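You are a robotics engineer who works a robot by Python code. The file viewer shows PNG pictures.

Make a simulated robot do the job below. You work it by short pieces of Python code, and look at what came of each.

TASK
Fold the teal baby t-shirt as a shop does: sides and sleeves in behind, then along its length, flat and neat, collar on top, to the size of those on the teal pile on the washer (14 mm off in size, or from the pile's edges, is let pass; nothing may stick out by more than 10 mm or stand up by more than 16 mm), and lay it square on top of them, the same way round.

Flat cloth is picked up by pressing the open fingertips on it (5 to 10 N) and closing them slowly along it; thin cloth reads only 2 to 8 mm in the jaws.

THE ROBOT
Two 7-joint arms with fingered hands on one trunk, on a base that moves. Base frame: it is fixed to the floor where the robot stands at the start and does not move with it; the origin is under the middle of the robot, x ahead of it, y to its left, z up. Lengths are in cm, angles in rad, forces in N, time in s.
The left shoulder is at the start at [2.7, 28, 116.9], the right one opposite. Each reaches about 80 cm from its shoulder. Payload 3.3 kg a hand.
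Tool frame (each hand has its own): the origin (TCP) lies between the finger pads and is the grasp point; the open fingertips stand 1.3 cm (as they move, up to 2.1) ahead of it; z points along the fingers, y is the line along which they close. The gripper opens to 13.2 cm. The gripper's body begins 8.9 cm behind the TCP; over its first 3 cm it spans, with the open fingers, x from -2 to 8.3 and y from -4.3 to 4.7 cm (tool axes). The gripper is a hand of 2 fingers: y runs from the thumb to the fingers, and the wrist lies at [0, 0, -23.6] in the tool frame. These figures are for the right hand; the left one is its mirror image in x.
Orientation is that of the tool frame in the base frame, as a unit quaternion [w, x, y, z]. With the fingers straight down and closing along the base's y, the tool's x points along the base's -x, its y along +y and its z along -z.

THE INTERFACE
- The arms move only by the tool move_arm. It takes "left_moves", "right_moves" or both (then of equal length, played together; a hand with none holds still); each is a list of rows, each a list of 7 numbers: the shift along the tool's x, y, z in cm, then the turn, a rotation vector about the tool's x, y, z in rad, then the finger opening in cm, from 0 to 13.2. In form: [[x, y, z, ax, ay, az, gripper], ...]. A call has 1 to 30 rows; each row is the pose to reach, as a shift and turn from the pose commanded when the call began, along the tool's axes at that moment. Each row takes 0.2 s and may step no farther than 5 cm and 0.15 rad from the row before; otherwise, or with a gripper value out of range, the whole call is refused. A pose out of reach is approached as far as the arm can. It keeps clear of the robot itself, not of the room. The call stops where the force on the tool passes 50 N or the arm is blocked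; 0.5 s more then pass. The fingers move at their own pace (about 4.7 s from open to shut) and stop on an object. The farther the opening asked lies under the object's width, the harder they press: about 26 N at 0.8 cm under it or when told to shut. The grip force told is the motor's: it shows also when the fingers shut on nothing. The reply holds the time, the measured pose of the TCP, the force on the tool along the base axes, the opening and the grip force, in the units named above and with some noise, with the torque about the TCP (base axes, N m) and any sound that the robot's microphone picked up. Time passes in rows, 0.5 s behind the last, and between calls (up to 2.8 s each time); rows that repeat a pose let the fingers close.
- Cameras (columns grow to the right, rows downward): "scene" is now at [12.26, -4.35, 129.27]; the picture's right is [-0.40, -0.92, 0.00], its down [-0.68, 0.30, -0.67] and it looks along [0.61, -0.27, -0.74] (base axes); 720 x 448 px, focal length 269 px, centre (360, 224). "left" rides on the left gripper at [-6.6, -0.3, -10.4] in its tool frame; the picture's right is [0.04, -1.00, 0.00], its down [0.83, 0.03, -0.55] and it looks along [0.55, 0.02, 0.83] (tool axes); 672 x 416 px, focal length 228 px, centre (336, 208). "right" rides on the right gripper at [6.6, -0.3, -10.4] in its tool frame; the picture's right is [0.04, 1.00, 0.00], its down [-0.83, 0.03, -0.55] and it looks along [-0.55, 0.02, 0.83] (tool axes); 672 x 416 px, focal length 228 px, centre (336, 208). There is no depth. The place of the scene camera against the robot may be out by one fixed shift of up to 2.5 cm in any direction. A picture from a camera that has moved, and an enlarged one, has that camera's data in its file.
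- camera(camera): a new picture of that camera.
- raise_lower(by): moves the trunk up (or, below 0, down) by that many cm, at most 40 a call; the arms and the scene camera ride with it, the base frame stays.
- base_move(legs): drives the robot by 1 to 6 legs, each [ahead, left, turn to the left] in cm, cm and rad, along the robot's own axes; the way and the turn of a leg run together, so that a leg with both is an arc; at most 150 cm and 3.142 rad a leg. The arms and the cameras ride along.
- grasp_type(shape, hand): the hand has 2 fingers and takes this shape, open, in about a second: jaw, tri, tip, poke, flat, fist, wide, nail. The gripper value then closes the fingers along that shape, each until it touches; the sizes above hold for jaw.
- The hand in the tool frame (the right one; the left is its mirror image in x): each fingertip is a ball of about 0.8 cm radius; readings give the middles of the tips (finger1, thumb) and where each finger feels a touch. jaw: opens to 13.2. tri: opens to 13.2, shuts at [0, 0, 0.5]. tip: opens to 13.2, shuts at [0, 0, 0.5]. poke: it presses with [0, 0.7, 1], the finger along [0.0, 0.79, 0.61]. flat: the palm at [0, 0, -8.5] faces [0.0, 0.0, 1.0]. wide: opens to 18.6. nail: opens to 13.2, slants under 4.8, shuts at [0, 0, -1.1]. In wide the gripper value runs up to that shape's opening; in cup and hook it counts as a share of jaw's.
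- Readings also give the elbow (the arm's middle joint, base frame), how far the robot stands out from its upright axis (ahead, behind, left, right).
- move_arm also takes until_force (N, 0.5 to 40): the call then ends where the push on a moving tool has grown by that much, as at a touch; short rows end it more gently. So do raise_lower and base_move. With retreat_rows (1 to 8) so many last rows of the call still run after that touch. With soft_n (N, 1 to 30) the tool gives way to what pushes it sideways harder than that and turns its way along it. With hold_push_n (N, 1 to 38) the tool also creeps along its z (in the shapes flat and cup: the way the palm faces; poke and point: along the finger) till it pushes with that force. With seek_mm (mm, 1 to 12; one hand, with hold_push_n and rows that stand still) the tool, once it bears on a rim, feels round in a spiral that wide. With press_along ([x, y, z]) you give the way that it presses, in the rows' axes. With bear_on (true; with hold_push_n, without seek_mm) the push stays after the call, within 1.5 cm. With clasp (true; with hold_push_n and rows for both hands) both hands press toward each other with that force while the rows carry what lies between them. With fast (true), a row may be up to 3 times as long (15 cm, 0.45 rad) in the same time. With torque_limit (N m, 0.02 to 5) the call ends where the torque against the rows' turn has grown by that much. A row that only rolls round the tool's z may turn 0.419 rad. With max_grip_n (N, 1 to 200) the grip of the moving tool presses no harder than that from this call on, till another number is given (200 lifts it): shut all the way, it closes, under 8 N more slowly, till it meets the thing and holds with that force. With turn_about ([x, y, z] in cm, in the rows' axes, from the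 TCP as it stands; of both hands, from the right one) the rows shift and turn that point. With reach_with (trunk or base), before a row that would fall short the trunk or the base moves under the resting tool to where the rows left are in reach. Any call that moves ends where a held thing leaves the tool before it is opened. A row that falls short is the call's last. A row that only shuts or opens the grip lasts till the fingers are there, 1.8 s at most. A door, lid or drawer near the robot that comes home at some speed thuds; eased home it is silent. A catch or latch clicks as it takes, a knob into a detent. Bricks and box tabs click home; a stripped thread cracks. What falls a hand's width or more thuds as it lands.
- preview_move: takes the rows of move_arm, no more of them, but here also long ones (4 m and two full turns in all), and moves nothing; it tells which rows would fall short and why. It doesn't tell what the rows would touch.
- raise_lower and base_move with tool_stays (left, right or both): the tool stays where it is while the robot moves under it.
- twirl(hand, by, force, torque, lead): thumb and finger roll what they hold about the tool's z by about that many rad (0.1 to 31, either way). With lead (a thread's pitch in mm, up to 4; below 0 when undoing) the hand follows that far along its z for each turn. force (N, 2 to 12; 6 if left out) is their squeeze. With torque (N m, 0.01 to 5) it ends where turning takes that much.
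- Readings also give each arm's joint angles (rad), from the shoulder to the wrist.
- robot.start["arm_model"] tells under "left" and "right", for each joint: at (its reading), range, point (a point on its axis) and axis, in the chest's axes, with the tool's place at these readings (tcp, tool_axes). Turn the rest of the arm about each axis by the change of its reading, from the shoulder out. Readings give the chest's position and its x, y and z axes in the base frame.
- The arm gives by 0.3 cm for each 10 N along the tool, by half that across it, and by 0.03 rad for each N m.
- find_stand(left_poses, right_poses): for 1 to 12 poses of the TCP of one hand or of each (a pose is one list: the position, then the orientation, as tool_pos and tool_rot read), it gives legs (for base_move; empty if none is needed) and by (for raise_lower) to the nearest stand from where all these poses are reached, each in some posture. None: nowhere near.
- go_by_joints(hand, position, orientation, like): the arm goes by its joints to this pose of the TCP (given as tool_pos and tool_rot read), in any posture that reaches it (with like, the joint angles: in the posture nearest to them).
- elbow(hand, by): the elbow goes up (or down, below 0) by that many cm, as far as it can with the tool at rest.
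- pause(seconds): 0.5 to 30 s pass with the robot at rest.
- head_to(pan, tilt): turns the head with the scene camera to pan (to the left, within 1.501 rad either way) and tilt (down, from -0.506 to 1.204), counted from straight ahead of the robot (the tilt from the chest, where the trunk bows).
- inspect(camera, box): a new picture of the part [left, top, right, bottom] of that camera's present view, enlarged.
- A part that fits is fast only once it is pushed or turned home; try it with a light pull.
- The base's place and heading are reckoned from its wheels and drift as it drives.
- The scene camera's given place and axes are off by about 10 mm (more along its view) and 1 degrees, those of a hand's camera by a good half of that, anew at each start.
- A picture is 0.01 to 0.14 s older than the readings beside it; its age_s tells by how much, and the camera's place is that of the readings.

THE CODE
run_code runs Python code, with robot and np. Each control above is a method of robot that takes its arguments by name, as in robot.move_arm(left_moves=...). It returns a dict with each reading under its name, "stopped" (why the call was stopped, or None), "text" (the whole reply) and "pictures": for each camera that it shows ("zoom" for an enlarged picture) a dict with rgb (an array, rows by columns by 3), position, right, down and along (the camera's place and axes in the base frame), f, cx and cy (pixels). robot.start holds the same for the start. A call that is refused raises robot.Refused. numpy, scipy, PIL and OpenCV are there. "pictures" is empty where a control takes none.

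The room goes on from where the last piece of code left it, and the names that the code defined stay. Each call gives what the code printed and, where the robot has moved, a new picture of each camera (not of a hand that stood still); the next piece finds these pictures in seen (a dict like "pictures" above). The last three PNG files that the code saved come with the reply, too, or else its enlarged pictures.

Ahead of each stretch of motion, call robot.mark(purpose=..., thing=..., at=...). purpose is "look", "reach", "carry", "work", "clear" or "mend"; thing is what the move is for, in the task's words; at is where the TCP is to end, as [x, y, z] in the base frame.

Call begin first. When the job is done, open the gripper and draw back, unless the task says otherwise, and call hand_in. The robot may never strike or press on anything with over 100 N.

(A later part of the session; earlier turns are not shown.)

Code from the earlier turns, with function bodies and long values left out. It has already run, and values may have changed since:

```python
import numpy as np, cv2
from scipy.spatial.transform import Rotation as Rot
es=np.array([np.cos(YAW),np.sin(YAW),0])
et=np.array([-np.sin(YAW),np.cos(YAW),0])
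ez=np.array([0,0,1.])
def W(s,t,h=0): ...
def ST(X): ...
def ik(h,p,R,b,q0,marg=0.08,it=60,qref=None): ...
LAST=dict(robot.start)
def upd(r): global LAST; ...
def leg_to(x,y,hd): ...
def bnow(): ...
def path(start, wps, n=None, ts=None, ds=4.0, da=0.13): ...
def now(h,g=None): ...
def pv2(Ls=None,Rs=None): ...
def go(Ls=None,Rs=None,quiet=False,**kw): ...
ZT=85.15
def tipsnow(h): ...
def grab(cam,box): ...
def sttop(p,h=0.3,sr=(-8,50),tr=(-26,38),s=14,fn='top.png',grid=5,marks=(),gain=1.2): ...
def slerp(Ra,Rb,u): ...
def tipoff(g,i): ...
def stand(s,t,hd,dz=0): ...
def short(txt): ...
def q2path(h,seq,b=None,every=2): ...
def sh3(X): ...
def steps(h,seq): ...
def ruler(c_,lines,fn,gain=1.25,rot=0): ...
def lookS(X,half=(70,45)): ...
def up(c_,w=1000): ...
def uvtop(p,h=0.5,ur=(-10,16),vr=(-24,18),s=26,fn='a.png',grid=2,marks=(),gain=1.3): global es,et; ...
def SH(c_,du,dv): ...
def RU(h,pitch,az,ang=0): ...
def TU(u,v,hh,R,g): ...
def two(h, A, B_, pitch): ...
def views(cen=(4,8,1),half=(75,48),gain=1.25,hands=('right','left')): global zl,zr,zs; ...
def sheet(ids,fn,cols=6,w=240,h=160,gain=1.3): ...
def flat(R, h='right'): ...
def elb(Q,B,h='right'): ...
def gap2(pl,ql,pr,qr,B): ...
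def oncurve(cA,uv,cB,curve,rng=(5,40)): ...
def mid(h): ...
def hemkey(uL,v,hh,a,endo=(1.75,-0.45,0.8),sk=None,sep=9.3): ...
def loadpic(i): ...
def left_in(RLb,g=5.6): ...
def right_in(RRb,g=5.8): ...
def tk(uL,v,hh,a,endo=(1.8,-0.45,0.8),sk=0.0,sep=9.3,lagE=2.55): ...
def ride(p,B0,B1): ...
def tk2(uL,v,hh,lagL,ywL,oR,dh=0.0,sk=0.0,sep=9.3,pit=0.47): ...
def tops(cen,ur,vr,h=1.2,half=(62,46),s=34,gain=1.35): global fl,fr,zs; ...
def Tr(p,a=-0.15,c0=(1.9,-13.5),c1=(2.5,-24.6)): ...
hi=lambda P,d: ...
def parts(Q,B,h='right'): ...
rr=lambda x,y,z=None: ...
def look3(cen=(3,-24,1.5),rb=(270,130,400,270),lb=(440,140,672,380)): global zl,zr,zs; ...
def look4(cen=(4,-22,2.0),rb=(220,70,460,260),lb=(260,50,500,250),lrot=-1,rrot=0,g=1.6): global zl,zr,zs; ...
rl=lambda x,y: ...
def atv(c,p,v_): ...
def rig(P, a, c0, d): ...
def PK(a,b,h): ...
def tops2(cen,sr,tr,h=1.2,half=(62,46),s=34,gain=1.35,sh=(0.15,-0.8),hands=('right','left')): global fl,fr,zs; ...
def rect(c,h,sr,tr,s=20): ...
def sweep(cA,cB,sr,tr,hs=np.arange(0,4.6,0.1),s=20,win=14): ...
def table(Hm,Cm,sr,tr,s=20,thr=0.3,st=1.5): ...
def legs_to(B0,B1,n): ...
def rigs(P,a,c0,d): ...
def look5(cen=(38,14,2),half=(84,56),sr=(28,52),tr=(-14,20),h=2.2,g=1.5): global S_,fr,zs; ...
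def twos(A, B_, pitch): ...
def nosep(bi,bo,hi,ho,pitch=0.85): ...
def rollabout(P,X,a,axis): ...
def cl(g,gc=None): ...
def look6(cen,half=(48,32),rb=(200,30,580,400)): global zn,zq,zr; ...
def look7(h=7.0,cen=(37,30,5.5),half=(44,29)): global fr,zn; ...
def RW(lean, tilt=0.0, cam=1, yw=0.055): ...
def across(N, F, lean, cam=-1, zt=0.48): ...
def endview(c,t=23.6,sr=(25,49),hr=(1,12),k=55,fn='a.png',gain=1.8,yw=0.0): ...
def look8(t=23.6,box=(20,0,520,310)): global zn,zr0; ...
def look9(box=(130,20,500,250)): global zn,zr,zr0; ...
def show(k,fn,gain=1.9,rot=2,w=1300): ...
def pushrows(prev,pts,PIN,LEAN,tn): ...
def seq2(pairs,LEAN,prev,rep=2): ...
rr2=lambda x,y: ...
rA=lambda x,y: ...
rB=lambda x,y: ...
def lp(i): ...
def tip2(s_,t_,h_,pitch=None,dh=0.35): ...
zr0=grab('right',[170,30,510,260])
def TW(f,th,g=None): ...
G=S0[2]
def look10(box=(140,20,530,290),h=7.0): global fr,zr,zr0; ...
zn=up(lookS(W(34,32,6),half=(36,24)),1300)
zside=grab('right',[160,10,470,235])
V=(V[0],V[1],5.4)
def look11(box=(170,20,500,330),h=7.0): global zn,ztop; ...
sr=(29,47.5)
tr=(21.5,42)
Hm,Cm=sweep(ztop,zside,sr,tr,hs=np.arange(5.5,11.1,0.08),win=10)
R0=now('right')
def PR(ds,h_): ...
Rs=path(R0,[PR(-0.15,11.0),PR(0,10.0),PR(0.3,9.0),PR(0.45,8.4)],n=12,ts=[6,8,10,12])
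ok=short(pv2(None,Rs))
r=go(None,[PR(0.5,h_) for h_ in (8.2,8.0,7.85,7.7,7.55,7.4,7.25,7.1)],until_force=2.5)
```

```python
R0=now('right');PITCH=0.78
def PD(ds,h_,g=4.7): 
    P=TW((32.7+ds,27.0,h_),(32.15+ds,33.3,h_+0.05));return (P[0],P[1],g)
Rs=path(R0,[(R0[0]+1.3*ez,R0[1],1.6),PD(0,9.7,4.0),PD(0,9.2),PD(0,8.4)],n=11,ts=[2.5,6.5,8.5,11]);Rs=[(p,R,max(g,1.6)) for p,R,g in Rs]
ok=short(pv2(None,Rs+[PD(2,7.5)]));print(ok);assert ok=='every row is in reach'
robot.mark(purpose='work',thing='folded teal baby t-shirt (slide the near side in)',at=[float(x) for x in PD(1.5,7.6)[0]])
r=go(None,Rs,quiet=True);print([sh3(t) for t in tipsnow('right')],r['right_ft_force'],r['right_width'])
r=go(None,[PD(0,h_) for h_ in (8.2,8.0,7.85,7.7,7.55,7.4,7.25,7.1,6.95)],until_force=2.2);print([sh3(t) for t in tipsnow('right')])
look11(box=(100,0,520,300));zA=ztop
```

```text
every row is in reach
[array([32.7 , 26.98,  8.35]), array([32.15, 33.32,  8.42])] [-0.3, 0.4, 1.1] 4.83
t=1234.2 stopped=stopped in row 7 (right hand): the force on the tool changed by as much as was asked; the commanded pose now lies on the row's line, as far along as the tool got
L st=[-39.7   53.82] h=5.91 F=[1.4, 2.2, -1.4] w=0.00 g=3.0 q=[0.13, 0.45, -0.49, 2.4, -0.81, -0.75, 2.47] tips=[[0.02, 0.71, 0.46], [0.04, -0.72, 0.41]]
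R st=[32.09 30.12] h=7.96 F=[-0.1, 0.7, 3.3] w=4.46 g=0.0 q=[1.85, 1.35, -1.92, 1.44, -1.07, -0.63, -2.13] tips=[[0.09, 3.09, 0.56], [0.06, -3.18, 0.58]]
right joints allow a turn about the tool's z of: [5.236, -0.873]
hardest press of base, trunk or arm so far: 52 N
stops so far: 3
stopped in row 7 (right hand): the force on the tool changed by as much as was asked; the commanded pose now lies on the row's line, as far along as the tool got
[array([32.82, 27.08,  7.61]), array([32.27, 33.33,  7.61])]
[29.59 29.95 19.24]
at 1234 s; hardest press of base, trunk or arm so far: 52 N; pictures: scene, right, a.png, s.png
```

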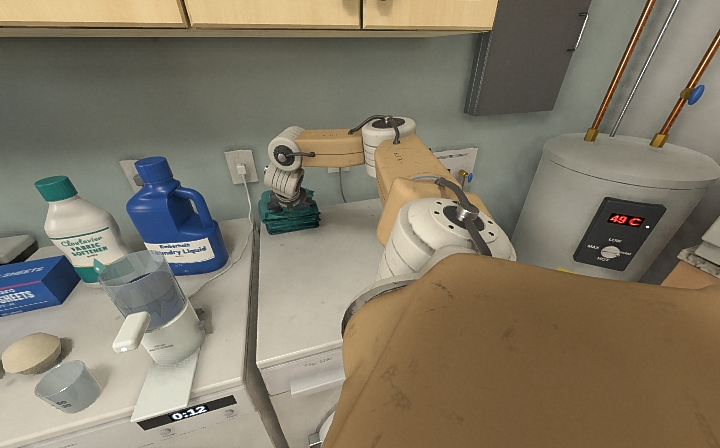

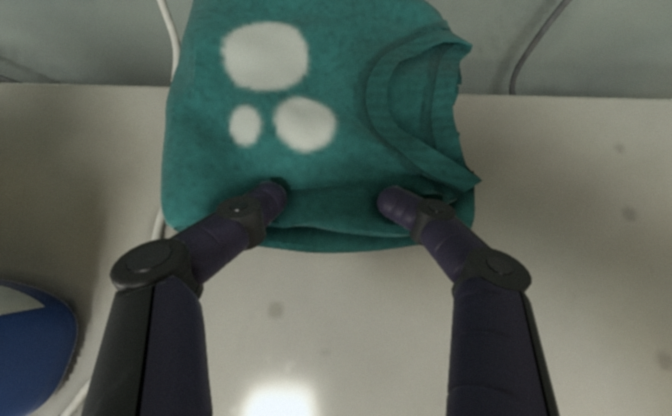

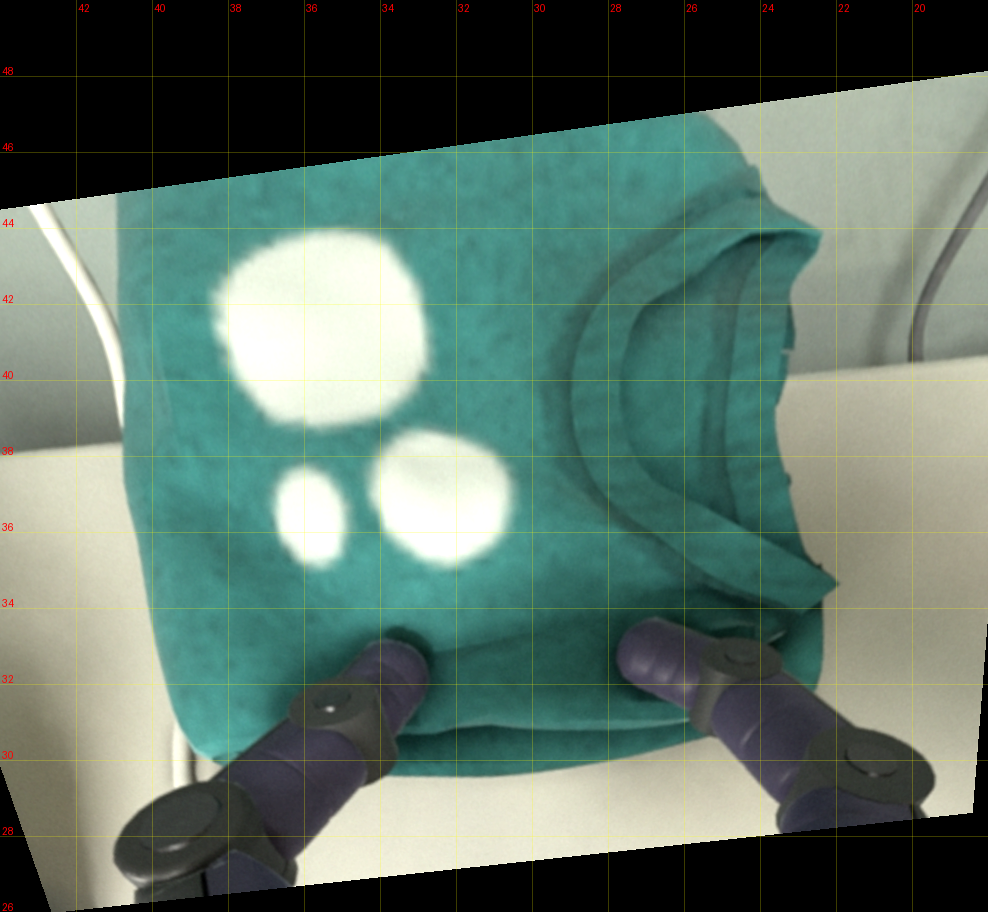

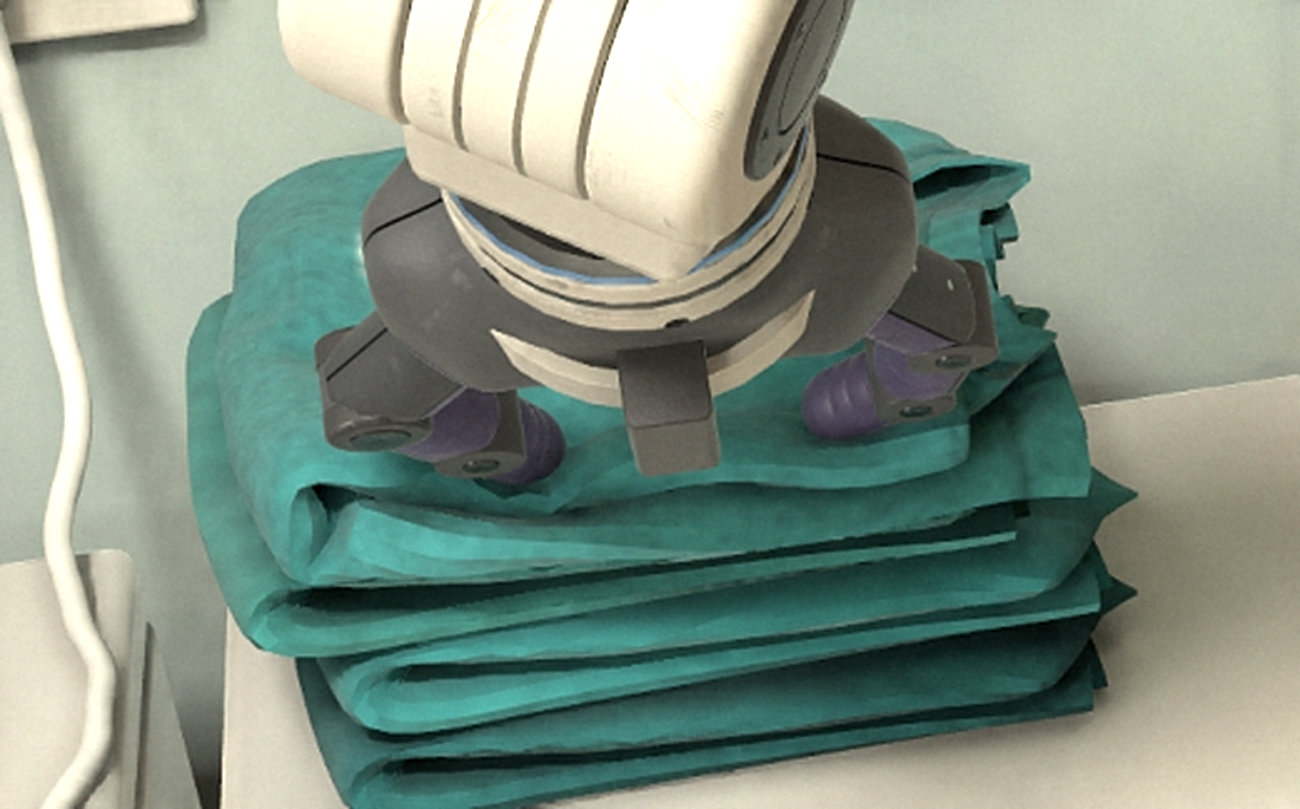

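```python
R0=now('right')
Rs=[(R0[0]+d*es+0.1*d*et,R0[1],4.7) for d in (0.2,0.42,0.65,0.88,1.1,1.3)]
r=go(None,Rs);print([sh3(t) for t in tipsnow('right')])
look11(box=(100,0,520,300))
```

```text
t=1235.9 stopped=None
L st=[-39.7   53.81] h=5.92 F=[1.4, 2.3, -1.4] w=0.00 g=2.7 q=[0.13, 0.46, -0.49, 2.4, -0.81, -0.75, 2.47] tips=[[0.02, 0.71, 0.46], [0.04, -0.72, 0.41]]
R st=[33.33 30.28] h=7.99 F=[-0.9, -0.1, 1.5] w=4.71 g=0.1 q=[1.84, 1.33, -1.92, 1.36, -1.03, -0.6, -2.18] tips=[[0.0, 3.21, 0.5], [0.06, -3.18, 0.58]]
right joints allow a turn about the tool's z of: [5.411, -0.873]
hardest press of base, trunk or arm so far: 52 N
stops so far: 3
[array([33.97, 27.12,  7.62]), array([33.5 , 33.49,  7.64])]
[30.83 30.13 19.28]
at 1236 s; hardest press of base, trunk or arm so far: 52 N; pictures: scene, right, a.png, s.png
```

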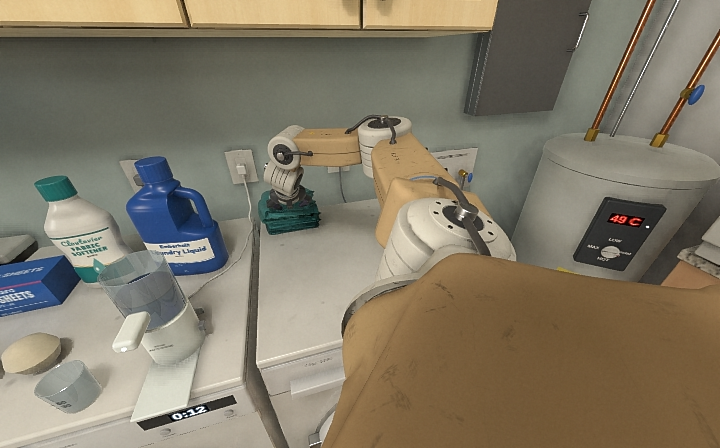

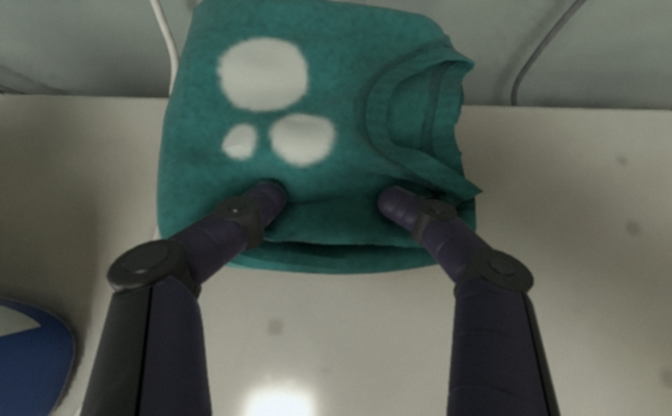

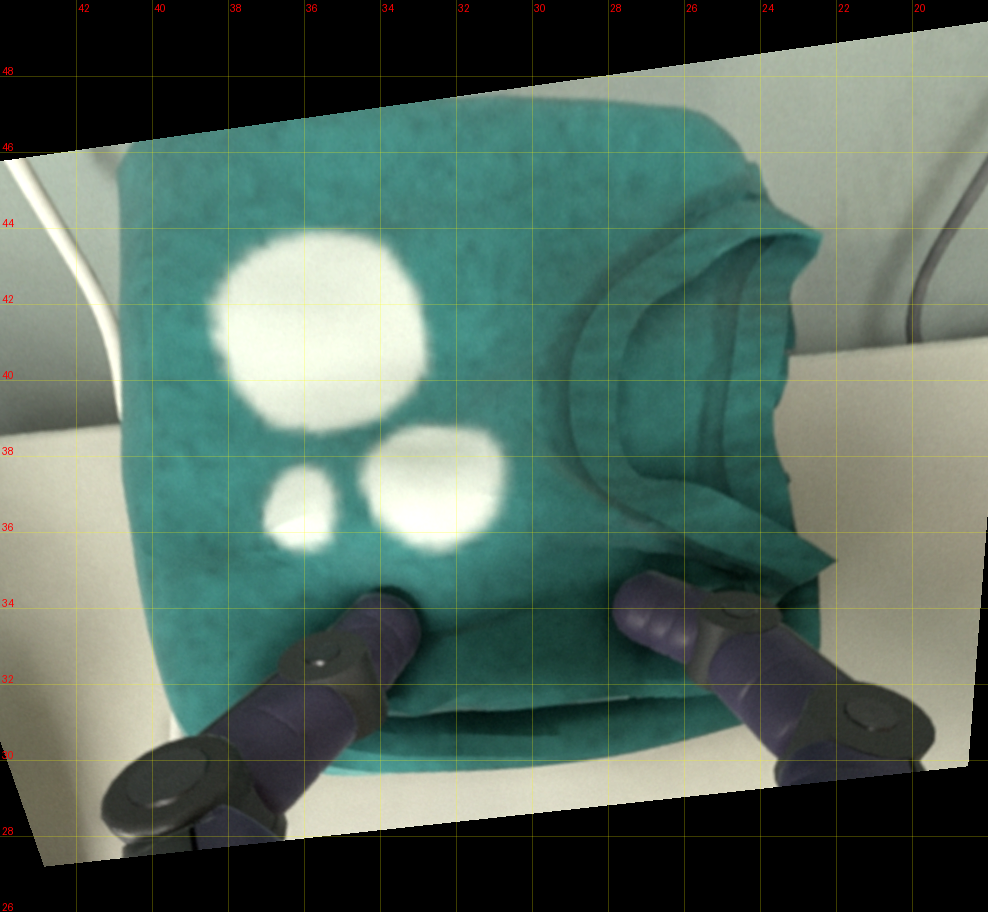

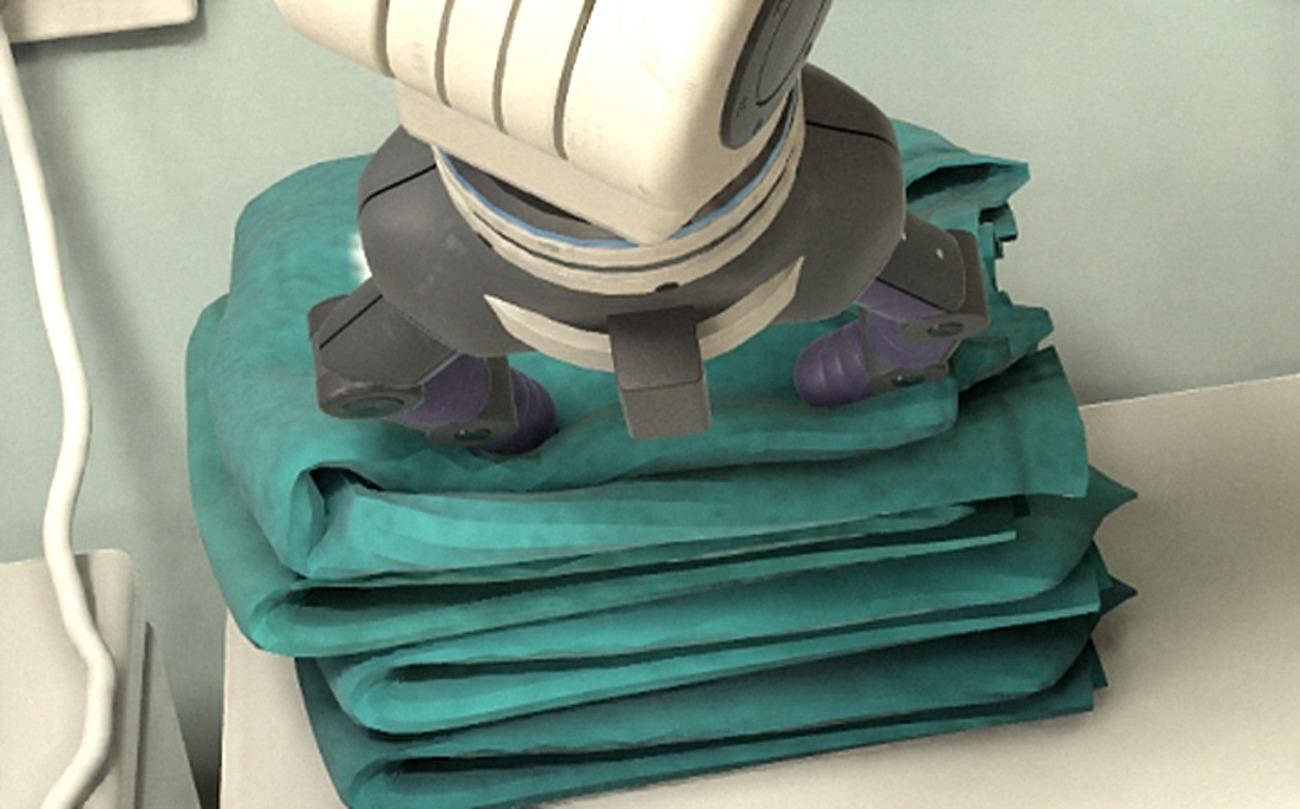

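```python
R0=now('right');B=bnow();LEAN=0.6
K0=across((36.5,24.9,7.0),(41.0,23.9,7.5),LEAN);V=(K0[0]+3.3*ez-1.6*et,K0[1],K0[2]);print(K0[2])
BB=stand(-43.2,21.9,B[2],B[3]);sh=W(8.2,0,0)-W(0,0,0)
Vb=(V[0]-sh,V[1],V[2])
Rs=path(R0,[(R0[0]+1.6*ez-0.3*es,R0[1],4.7),(0.5*(R0[0]+Vb[0])+3.0*ez,slerp(R0[1],Vb[1],0.5),3.9),(Vb[0]+0.8*ez,Vb[1],Vb[2])],n=17,ts=[2.5,10,17])
Q=q2path('right',Rs);ok=short(pv2(None,Rs));print(ok,steps('right',Rs),Q[[8,-1]].round(2))
for nm,P in [('K0',K0),('up',(K0[0]+4*ez+1.2*es,K0[1],0))]:
    q,e,Pj=ik('right',P[0],P[1],BB,Q[-1]);print(nm,q.round(2),round(e,2),sh3(Pj[3]),sh3(Pj[5]))
print(min(min((P_[0]+P_[1]@tipoff(P_[2],i))[2]-ZT for i in (0,1)) for P_ in Rs[3:]))
```

```text
3.006809247747869
every row is in reach (np.float64(0.8), np.float64(0.152)) [[ 1.98  1.3  -1.72  0.94 -1.37 -0.23 -1.7 ]
 [ 1.9   1.4  -1.52  0.44 -1.44  0.23 -1.19]]
K0 [ 1.49  1.48 -1.34  0.72 -1.22  0.35 -0.96] 0.03 [11.76  5.51 32.33] [33.72 11.57 27.05]
up [ 2.    1.27 -1.99  0.33 -1.3   0.59 -1.09] 0.02 [12.43 10.98 35.51] [34.88 11.57 31.04]
9.612026687140727
at 1236 s; hardest press of base, trunk or arm so far: 52 N; pictures: scene
```

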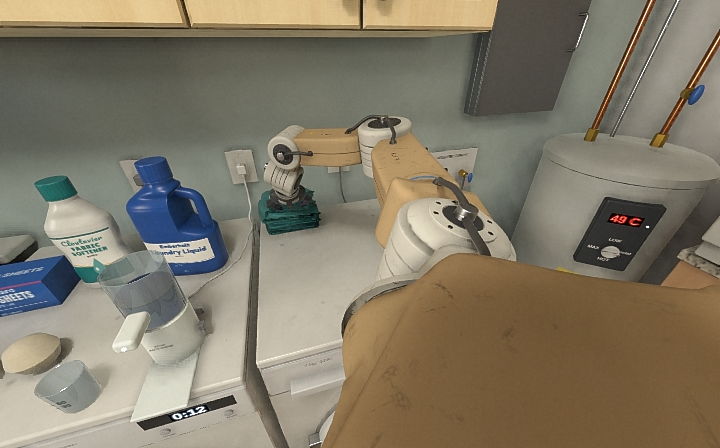

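```python
K0=across((36.6,24.9,7.0),(41.0,23.7,7.5),LEAN);V=(K0[0]+3.6*ez-1.6*et,K0[1],K0[2]);Vb=(V[0]-sh,V[1],V[2])
E=(R0[0]-1.4*es-0.14*et+0.15*ez,R0[1],4.7)
Rs=path(R0,[E],n=5)+path(E,[(E[0]+2.0*ez-0.2*es,E[1],4.7),(0.5*(E[0]+Vb[0])+3.0*ez,slerp(R0[1],Vb[1],0.5),3.9),(Vb[0]+0.5*ez,Vb[1],Vb[2])],n=20,ts=[2.5,11.2,20])
ok=short(pv2(None,Rs));print(ok,steps('right',Rs));assert ok=='every row is in reach'
robot.mark(purpose='reach',thing='folded teal baby t-shirt (centre pleat of the hem)',at=[float(x) for x in K0[0]])
r=go(None,Rs,quiet=True);print([sh3(t) for t in tipsnow('right')])
r=upd(robot.base_move(legs=[leg_to(*BB[:3])]));B=bnow();print(r['stopped'],B,ST(np.array([*B[:2],0])),[sh3(t) for t in tipsnow('right')],LAST['right_joint angles'])
look8(box=(110,10,570,295));zr=up(zr0,1300);ruler(zr,[],'r.png',1.8,rot=2)
```

```text
every row is in reach (np.float64(0.92), np.float64(0.125))
[array([28.46, 23.23, 10.98]), array([32.99, 22.05, 11.44])]
None (0.65, 0.99, 1.216, 0.269999999999996) [-42.98416504  21.80297183] [array([36.85, 23.14, 11.06]), array([41.38, 21.96, 11.51])] [1.838, 1.496, -1.44, 0.686, -1.396, 0.182, -1.005]
[35.69 12.18 16.06]
at 1244 s; hardest press of base, trunk or arm so far: 52 N; pictures: scene, right, left, a.png, s.png, r.png
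```

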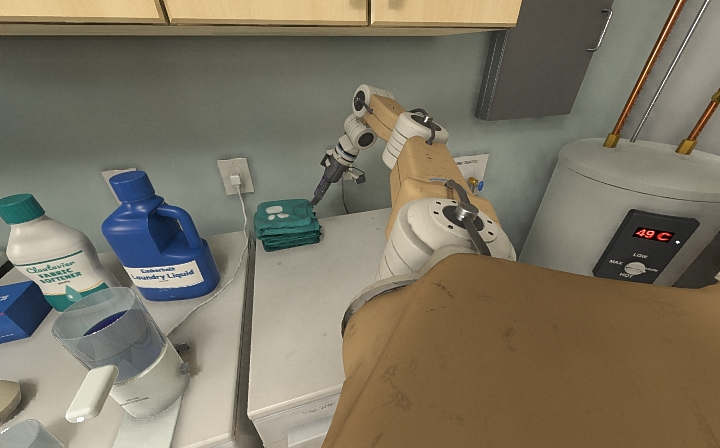

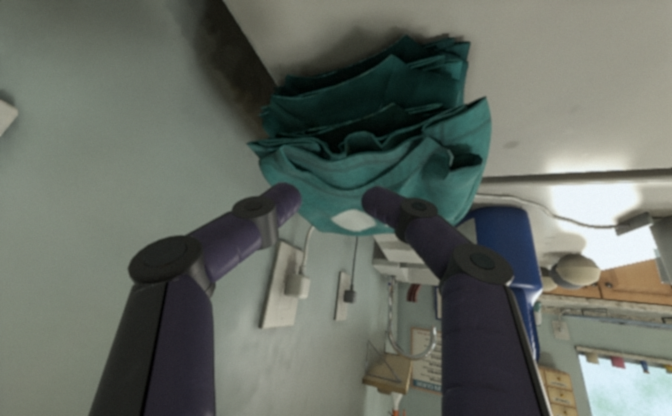

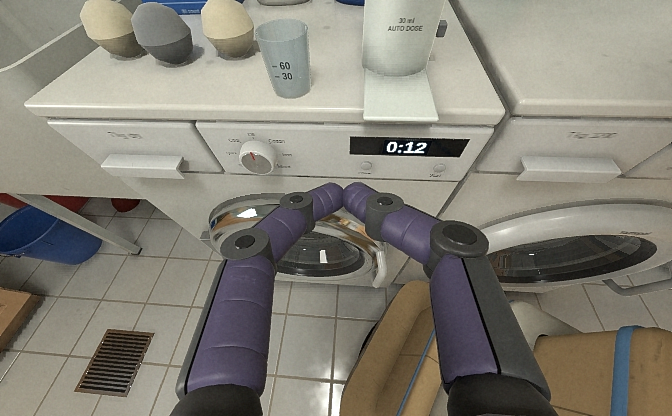

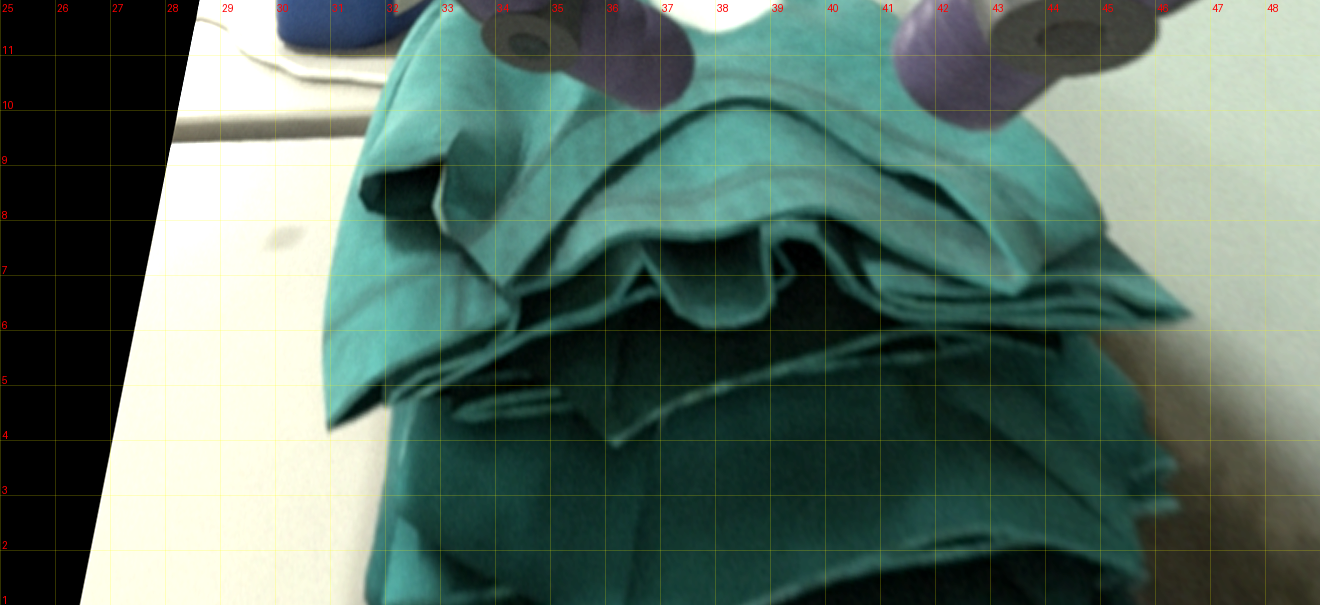

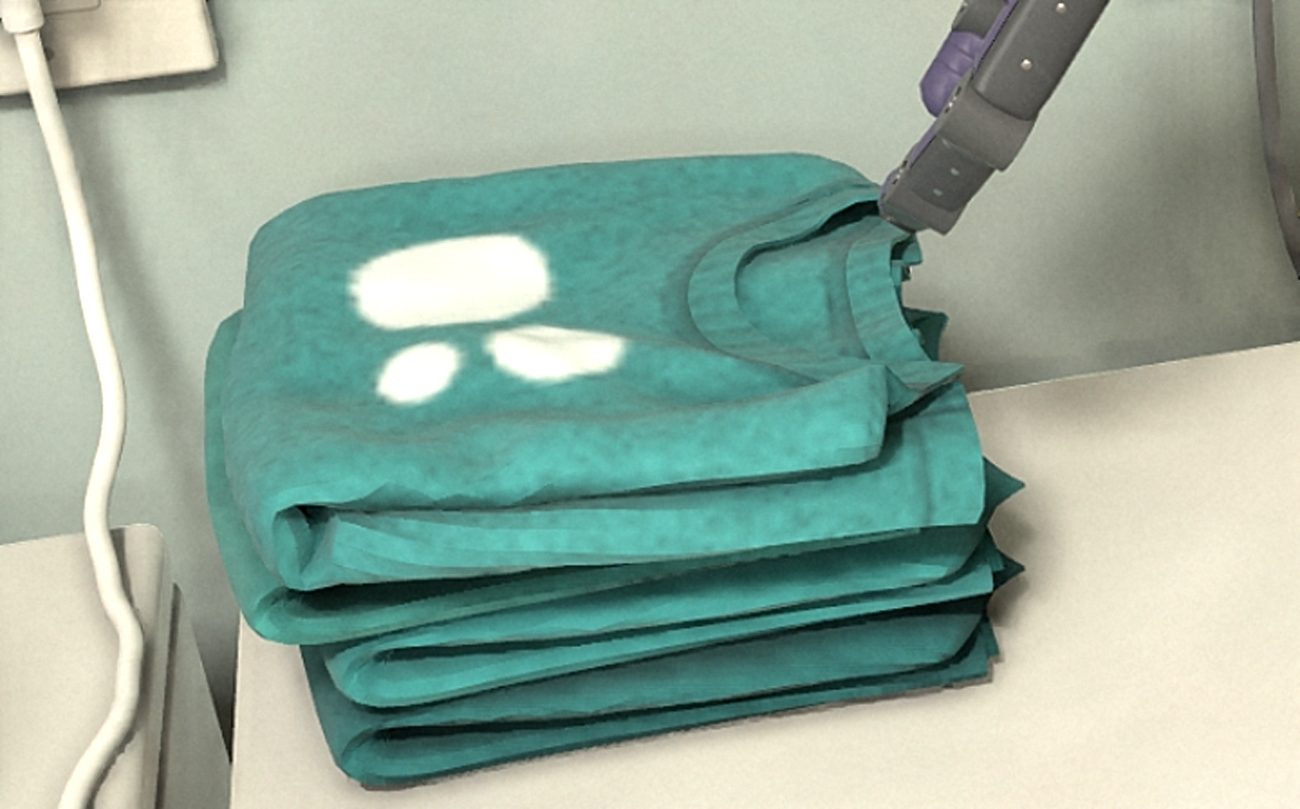

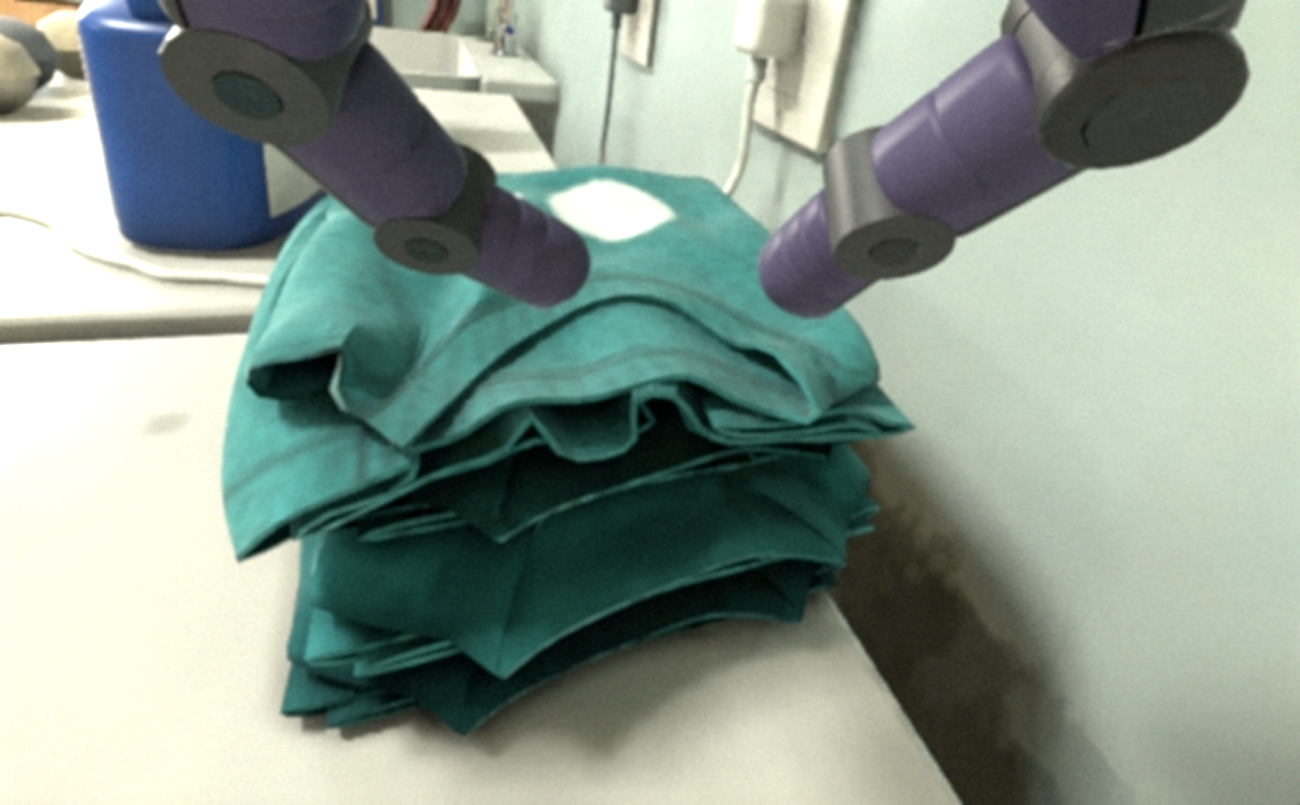

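```python
R0=now('right');K0=across((37.45,25.6,7.05),(41.05,24.75,7.5),LEAN);g0=2.2;print(K0[2])
zhem0=zr0
Rs=path(R0,[(K0[0]+2.2*ez-0.6*et,K0[1],g0),(K0[0]+0.5*ez,K0[1],g0)],n=7,ts=[3.5,7])
UP=(K0[0]+4*ez+1.0*es+0.5*et,Rot.from_rotvec(-0.1*et).as_matrix()@K0[1],0.0)
ok=short(pv2(None,Rs+[K0,UP]));print(ok,q2path('right',Rs+[K0,UP])[-2:].round(2));assert ok=='every row is in reach'
r=go(None,Rs,quiet=True);print(r['right_ft_force'],[sh3(t) for t in tipsnow('right')])
r=go(None,[(K0[0]+dh*ez,K0[1],g0) for dh in (0.35,0.2,0.05,-0.1,-0.25)],until_force=1.5);print([sh3(t) for t in tipsnow('right')])
look8(box=(90,20,590,330));zr=up(zr0,1300);ruler(zr,[],'r.png',1.8,rot=2)
```

```text
2.096258176777356
every row is in reach [[ 1.61  1.49 -1.5   0.8  -1.15  0.35 -0.86]
 [ 1.7   1.54 -1.44  0.92 -1.19  0.19 -0.87]]
[-0.4, 0.1, 0.8] [array([37.48, 25.67,  7.55]), array([41.06, 24.7 ,  7.97])]
t=1247.0 stopped=stopped in row 5 (right hand): the force on the tool changed by as much as was asked; the commanded pose now lies on the row's line, as far along as the tool got
L st=[-31.35  53.64] h=5.92 F=[1.2, 1.9, -1.2] w=0.10 g=2.4 q=[0.13, 0.46, -0.48, 2.4, -0.81, -0.75, 2.47] tips=[[0.02, 0.71, 0.46], [0.04, -0.72, 0.41]]
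R st=[39.12 24.9 ] h=7.74 F=[-0.1, 0.6, 2.6] w=2.01 g=0.1 q=[1.61, 1.5, -1.47, 0.82, -1.17, 0.32, -0.86] tips=[[-0.08, 1.85, 0.51], [0.03, -1.88, 0.46]]
right joints allow a turn about the tool's z of: [4.014, -2.094]
hardest press of base, trunk or arm so far: 52 N
stops so far: 3
stopped in row 5 (right hand): the force on the tool changed by as much as was asked; the commanded pose now lies on the row's line, as far along as the tool got
[array([37.45, 25.66,  7.14]), array([41.03, 24.7 ,  7.58])]
[36.15 14.72 12.16]
at 1247 s; hardest press of base, trunk or arm so far: 52 N; pictures: scene, right, a.png, s.png, r.png
```

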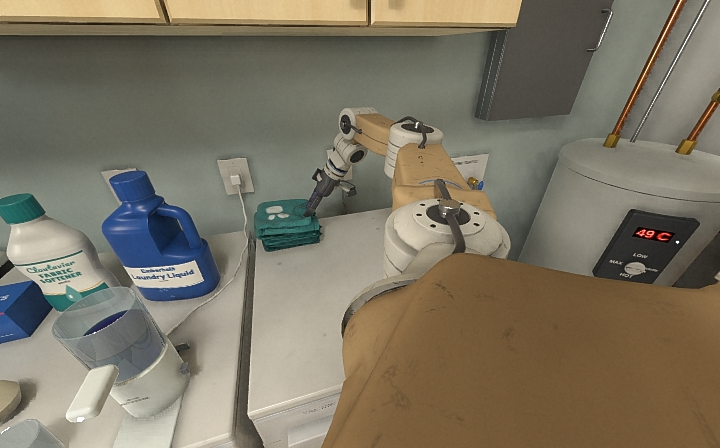

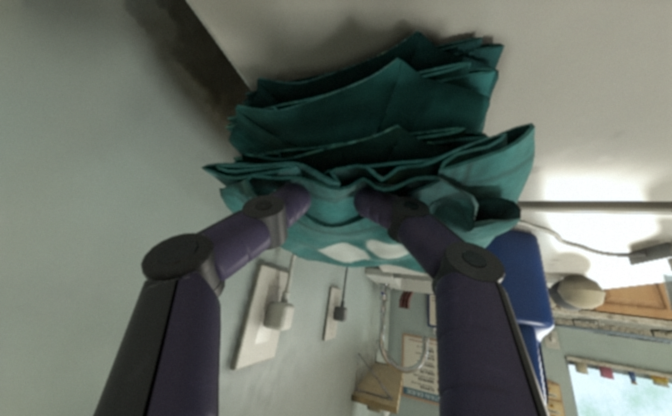

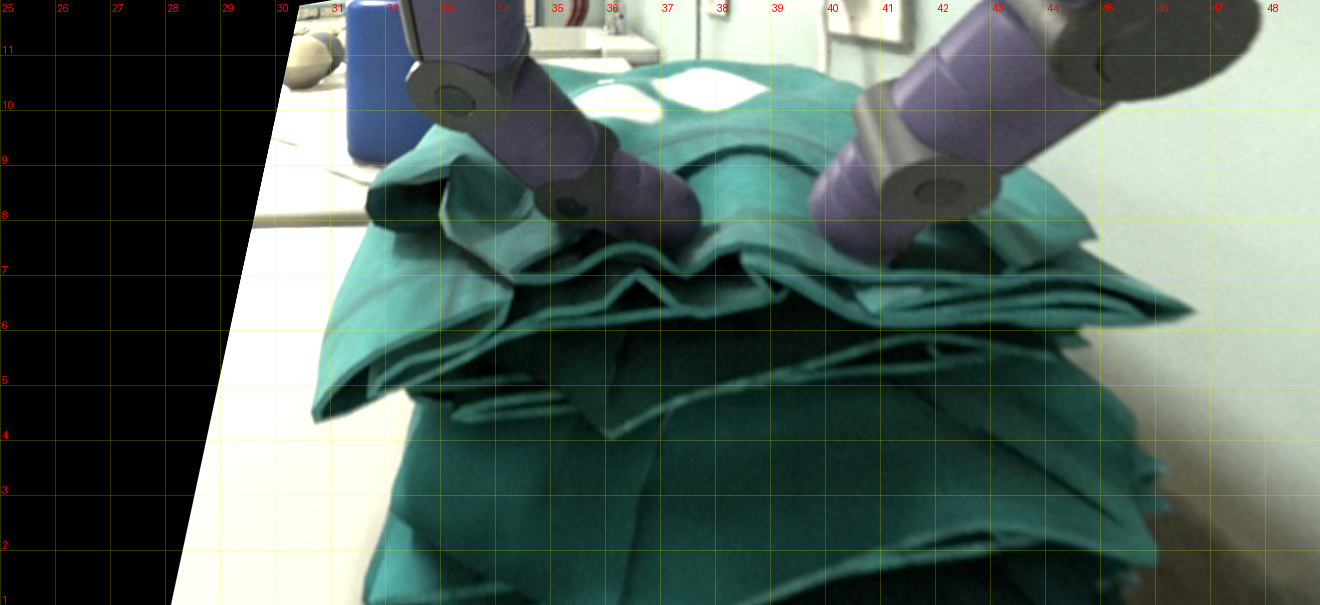

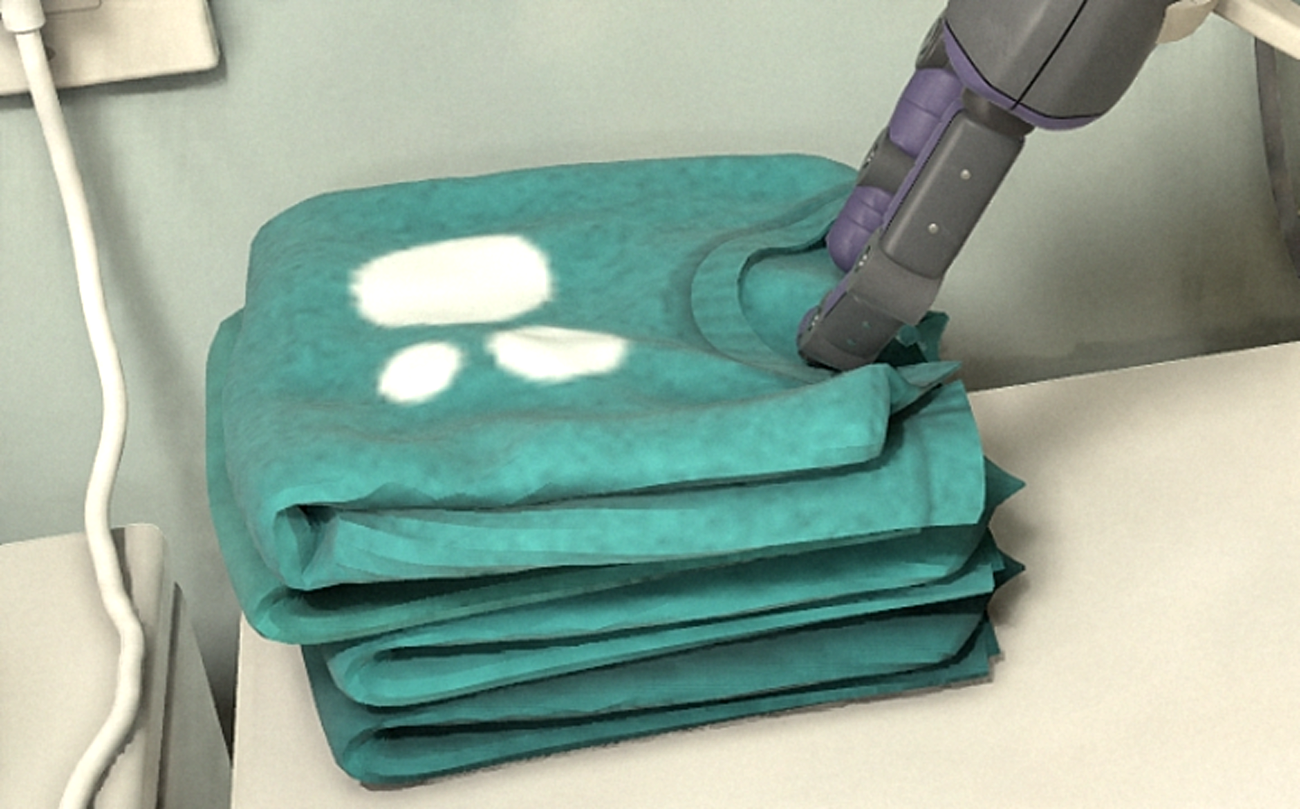

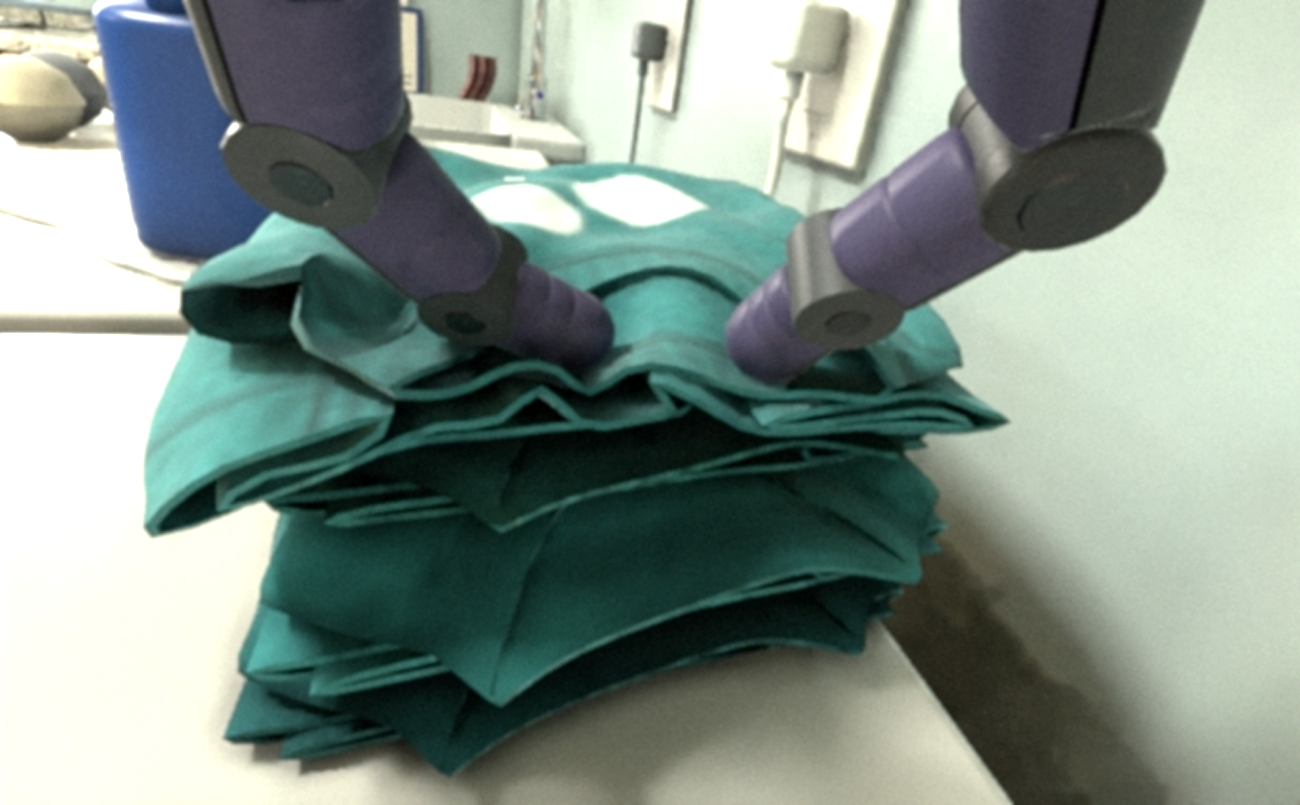

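```python
R0=now('right')
K1=across((37.5,25.75,7.12),(40.95,24.55,7.22),LEAN);K1=(K1[0],K1[1],2.2)
K2=(K1[0]+0.12*ez+0.15*es,K1[1],0.0)
Rs=path(R0,[K1],n=3)+[(K1[0]+(K2[0]-K1[0])*u,K1[1],0.0) for u in (0.1,0.4,0.7,1,1,1)]
ok=short(pv2(None,Rs));print(ok,q2path('right',Rs)[-1].round(2));assert ok=='every row is in reach'
robot.mark(purpose='work',thing='folded teal baby t-shirt (draw the hem half narrower)',at=[float(x) for x in K2[0]+3.5*ez+0.8*es])
r=go(None,Rs,max_grip_n=14);print([sh3(t) for t in tipsnow('right')])
look8(box=(90,20,590,330));zr=up(zr0,1300);ruler(zr,[],'r.png',1.8,rot=2)
```

```text
every row is in reach [ 1.63  1.42 -1.5   0.64 -1.22  0.37 -0.83]
t=1250.6 stopped=None
L st=[-31.36  53.64] h=5.92 F=[1.3, 2.0, -1.2] w=0.00 g=2.7 q=[0.13, 0.46, -0.48, 2.4, -0.81, -0.75, 2.48] tips=[[0.02, 0.71, 0.46], [0.04, -0.72, 0.41]]
R st=[39.27 24.95] h=7.70 F=[-0.8, -0.2, 2.2] w=0.00 g=14.3 q=[1.66, 1.4, -1.49, 0.62, -1.25, 0.33, -0.85] tips=[[-0.01, 0.87, 0.63], [-0.01, -0.89, 0.6]]
left_mean force: [1.29, 1.93, -1.25]
right_mean force: [-0.8, -0.2, 2.4]
right joints allow a turn about the tool's z of: [4.189, -2.269]
hardest press of base, trunk or arm so far: 52 N
stops so far: 3
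[array([38.58, 25.57,  7.16]), array([40.24, 24.98,  7.23])]
[35.67 15.04 12.28]
at 1251 s; hardest press of base, trunk or arm so far: 52 N; pictures: scene, right, a.png, s.png, r.png
```

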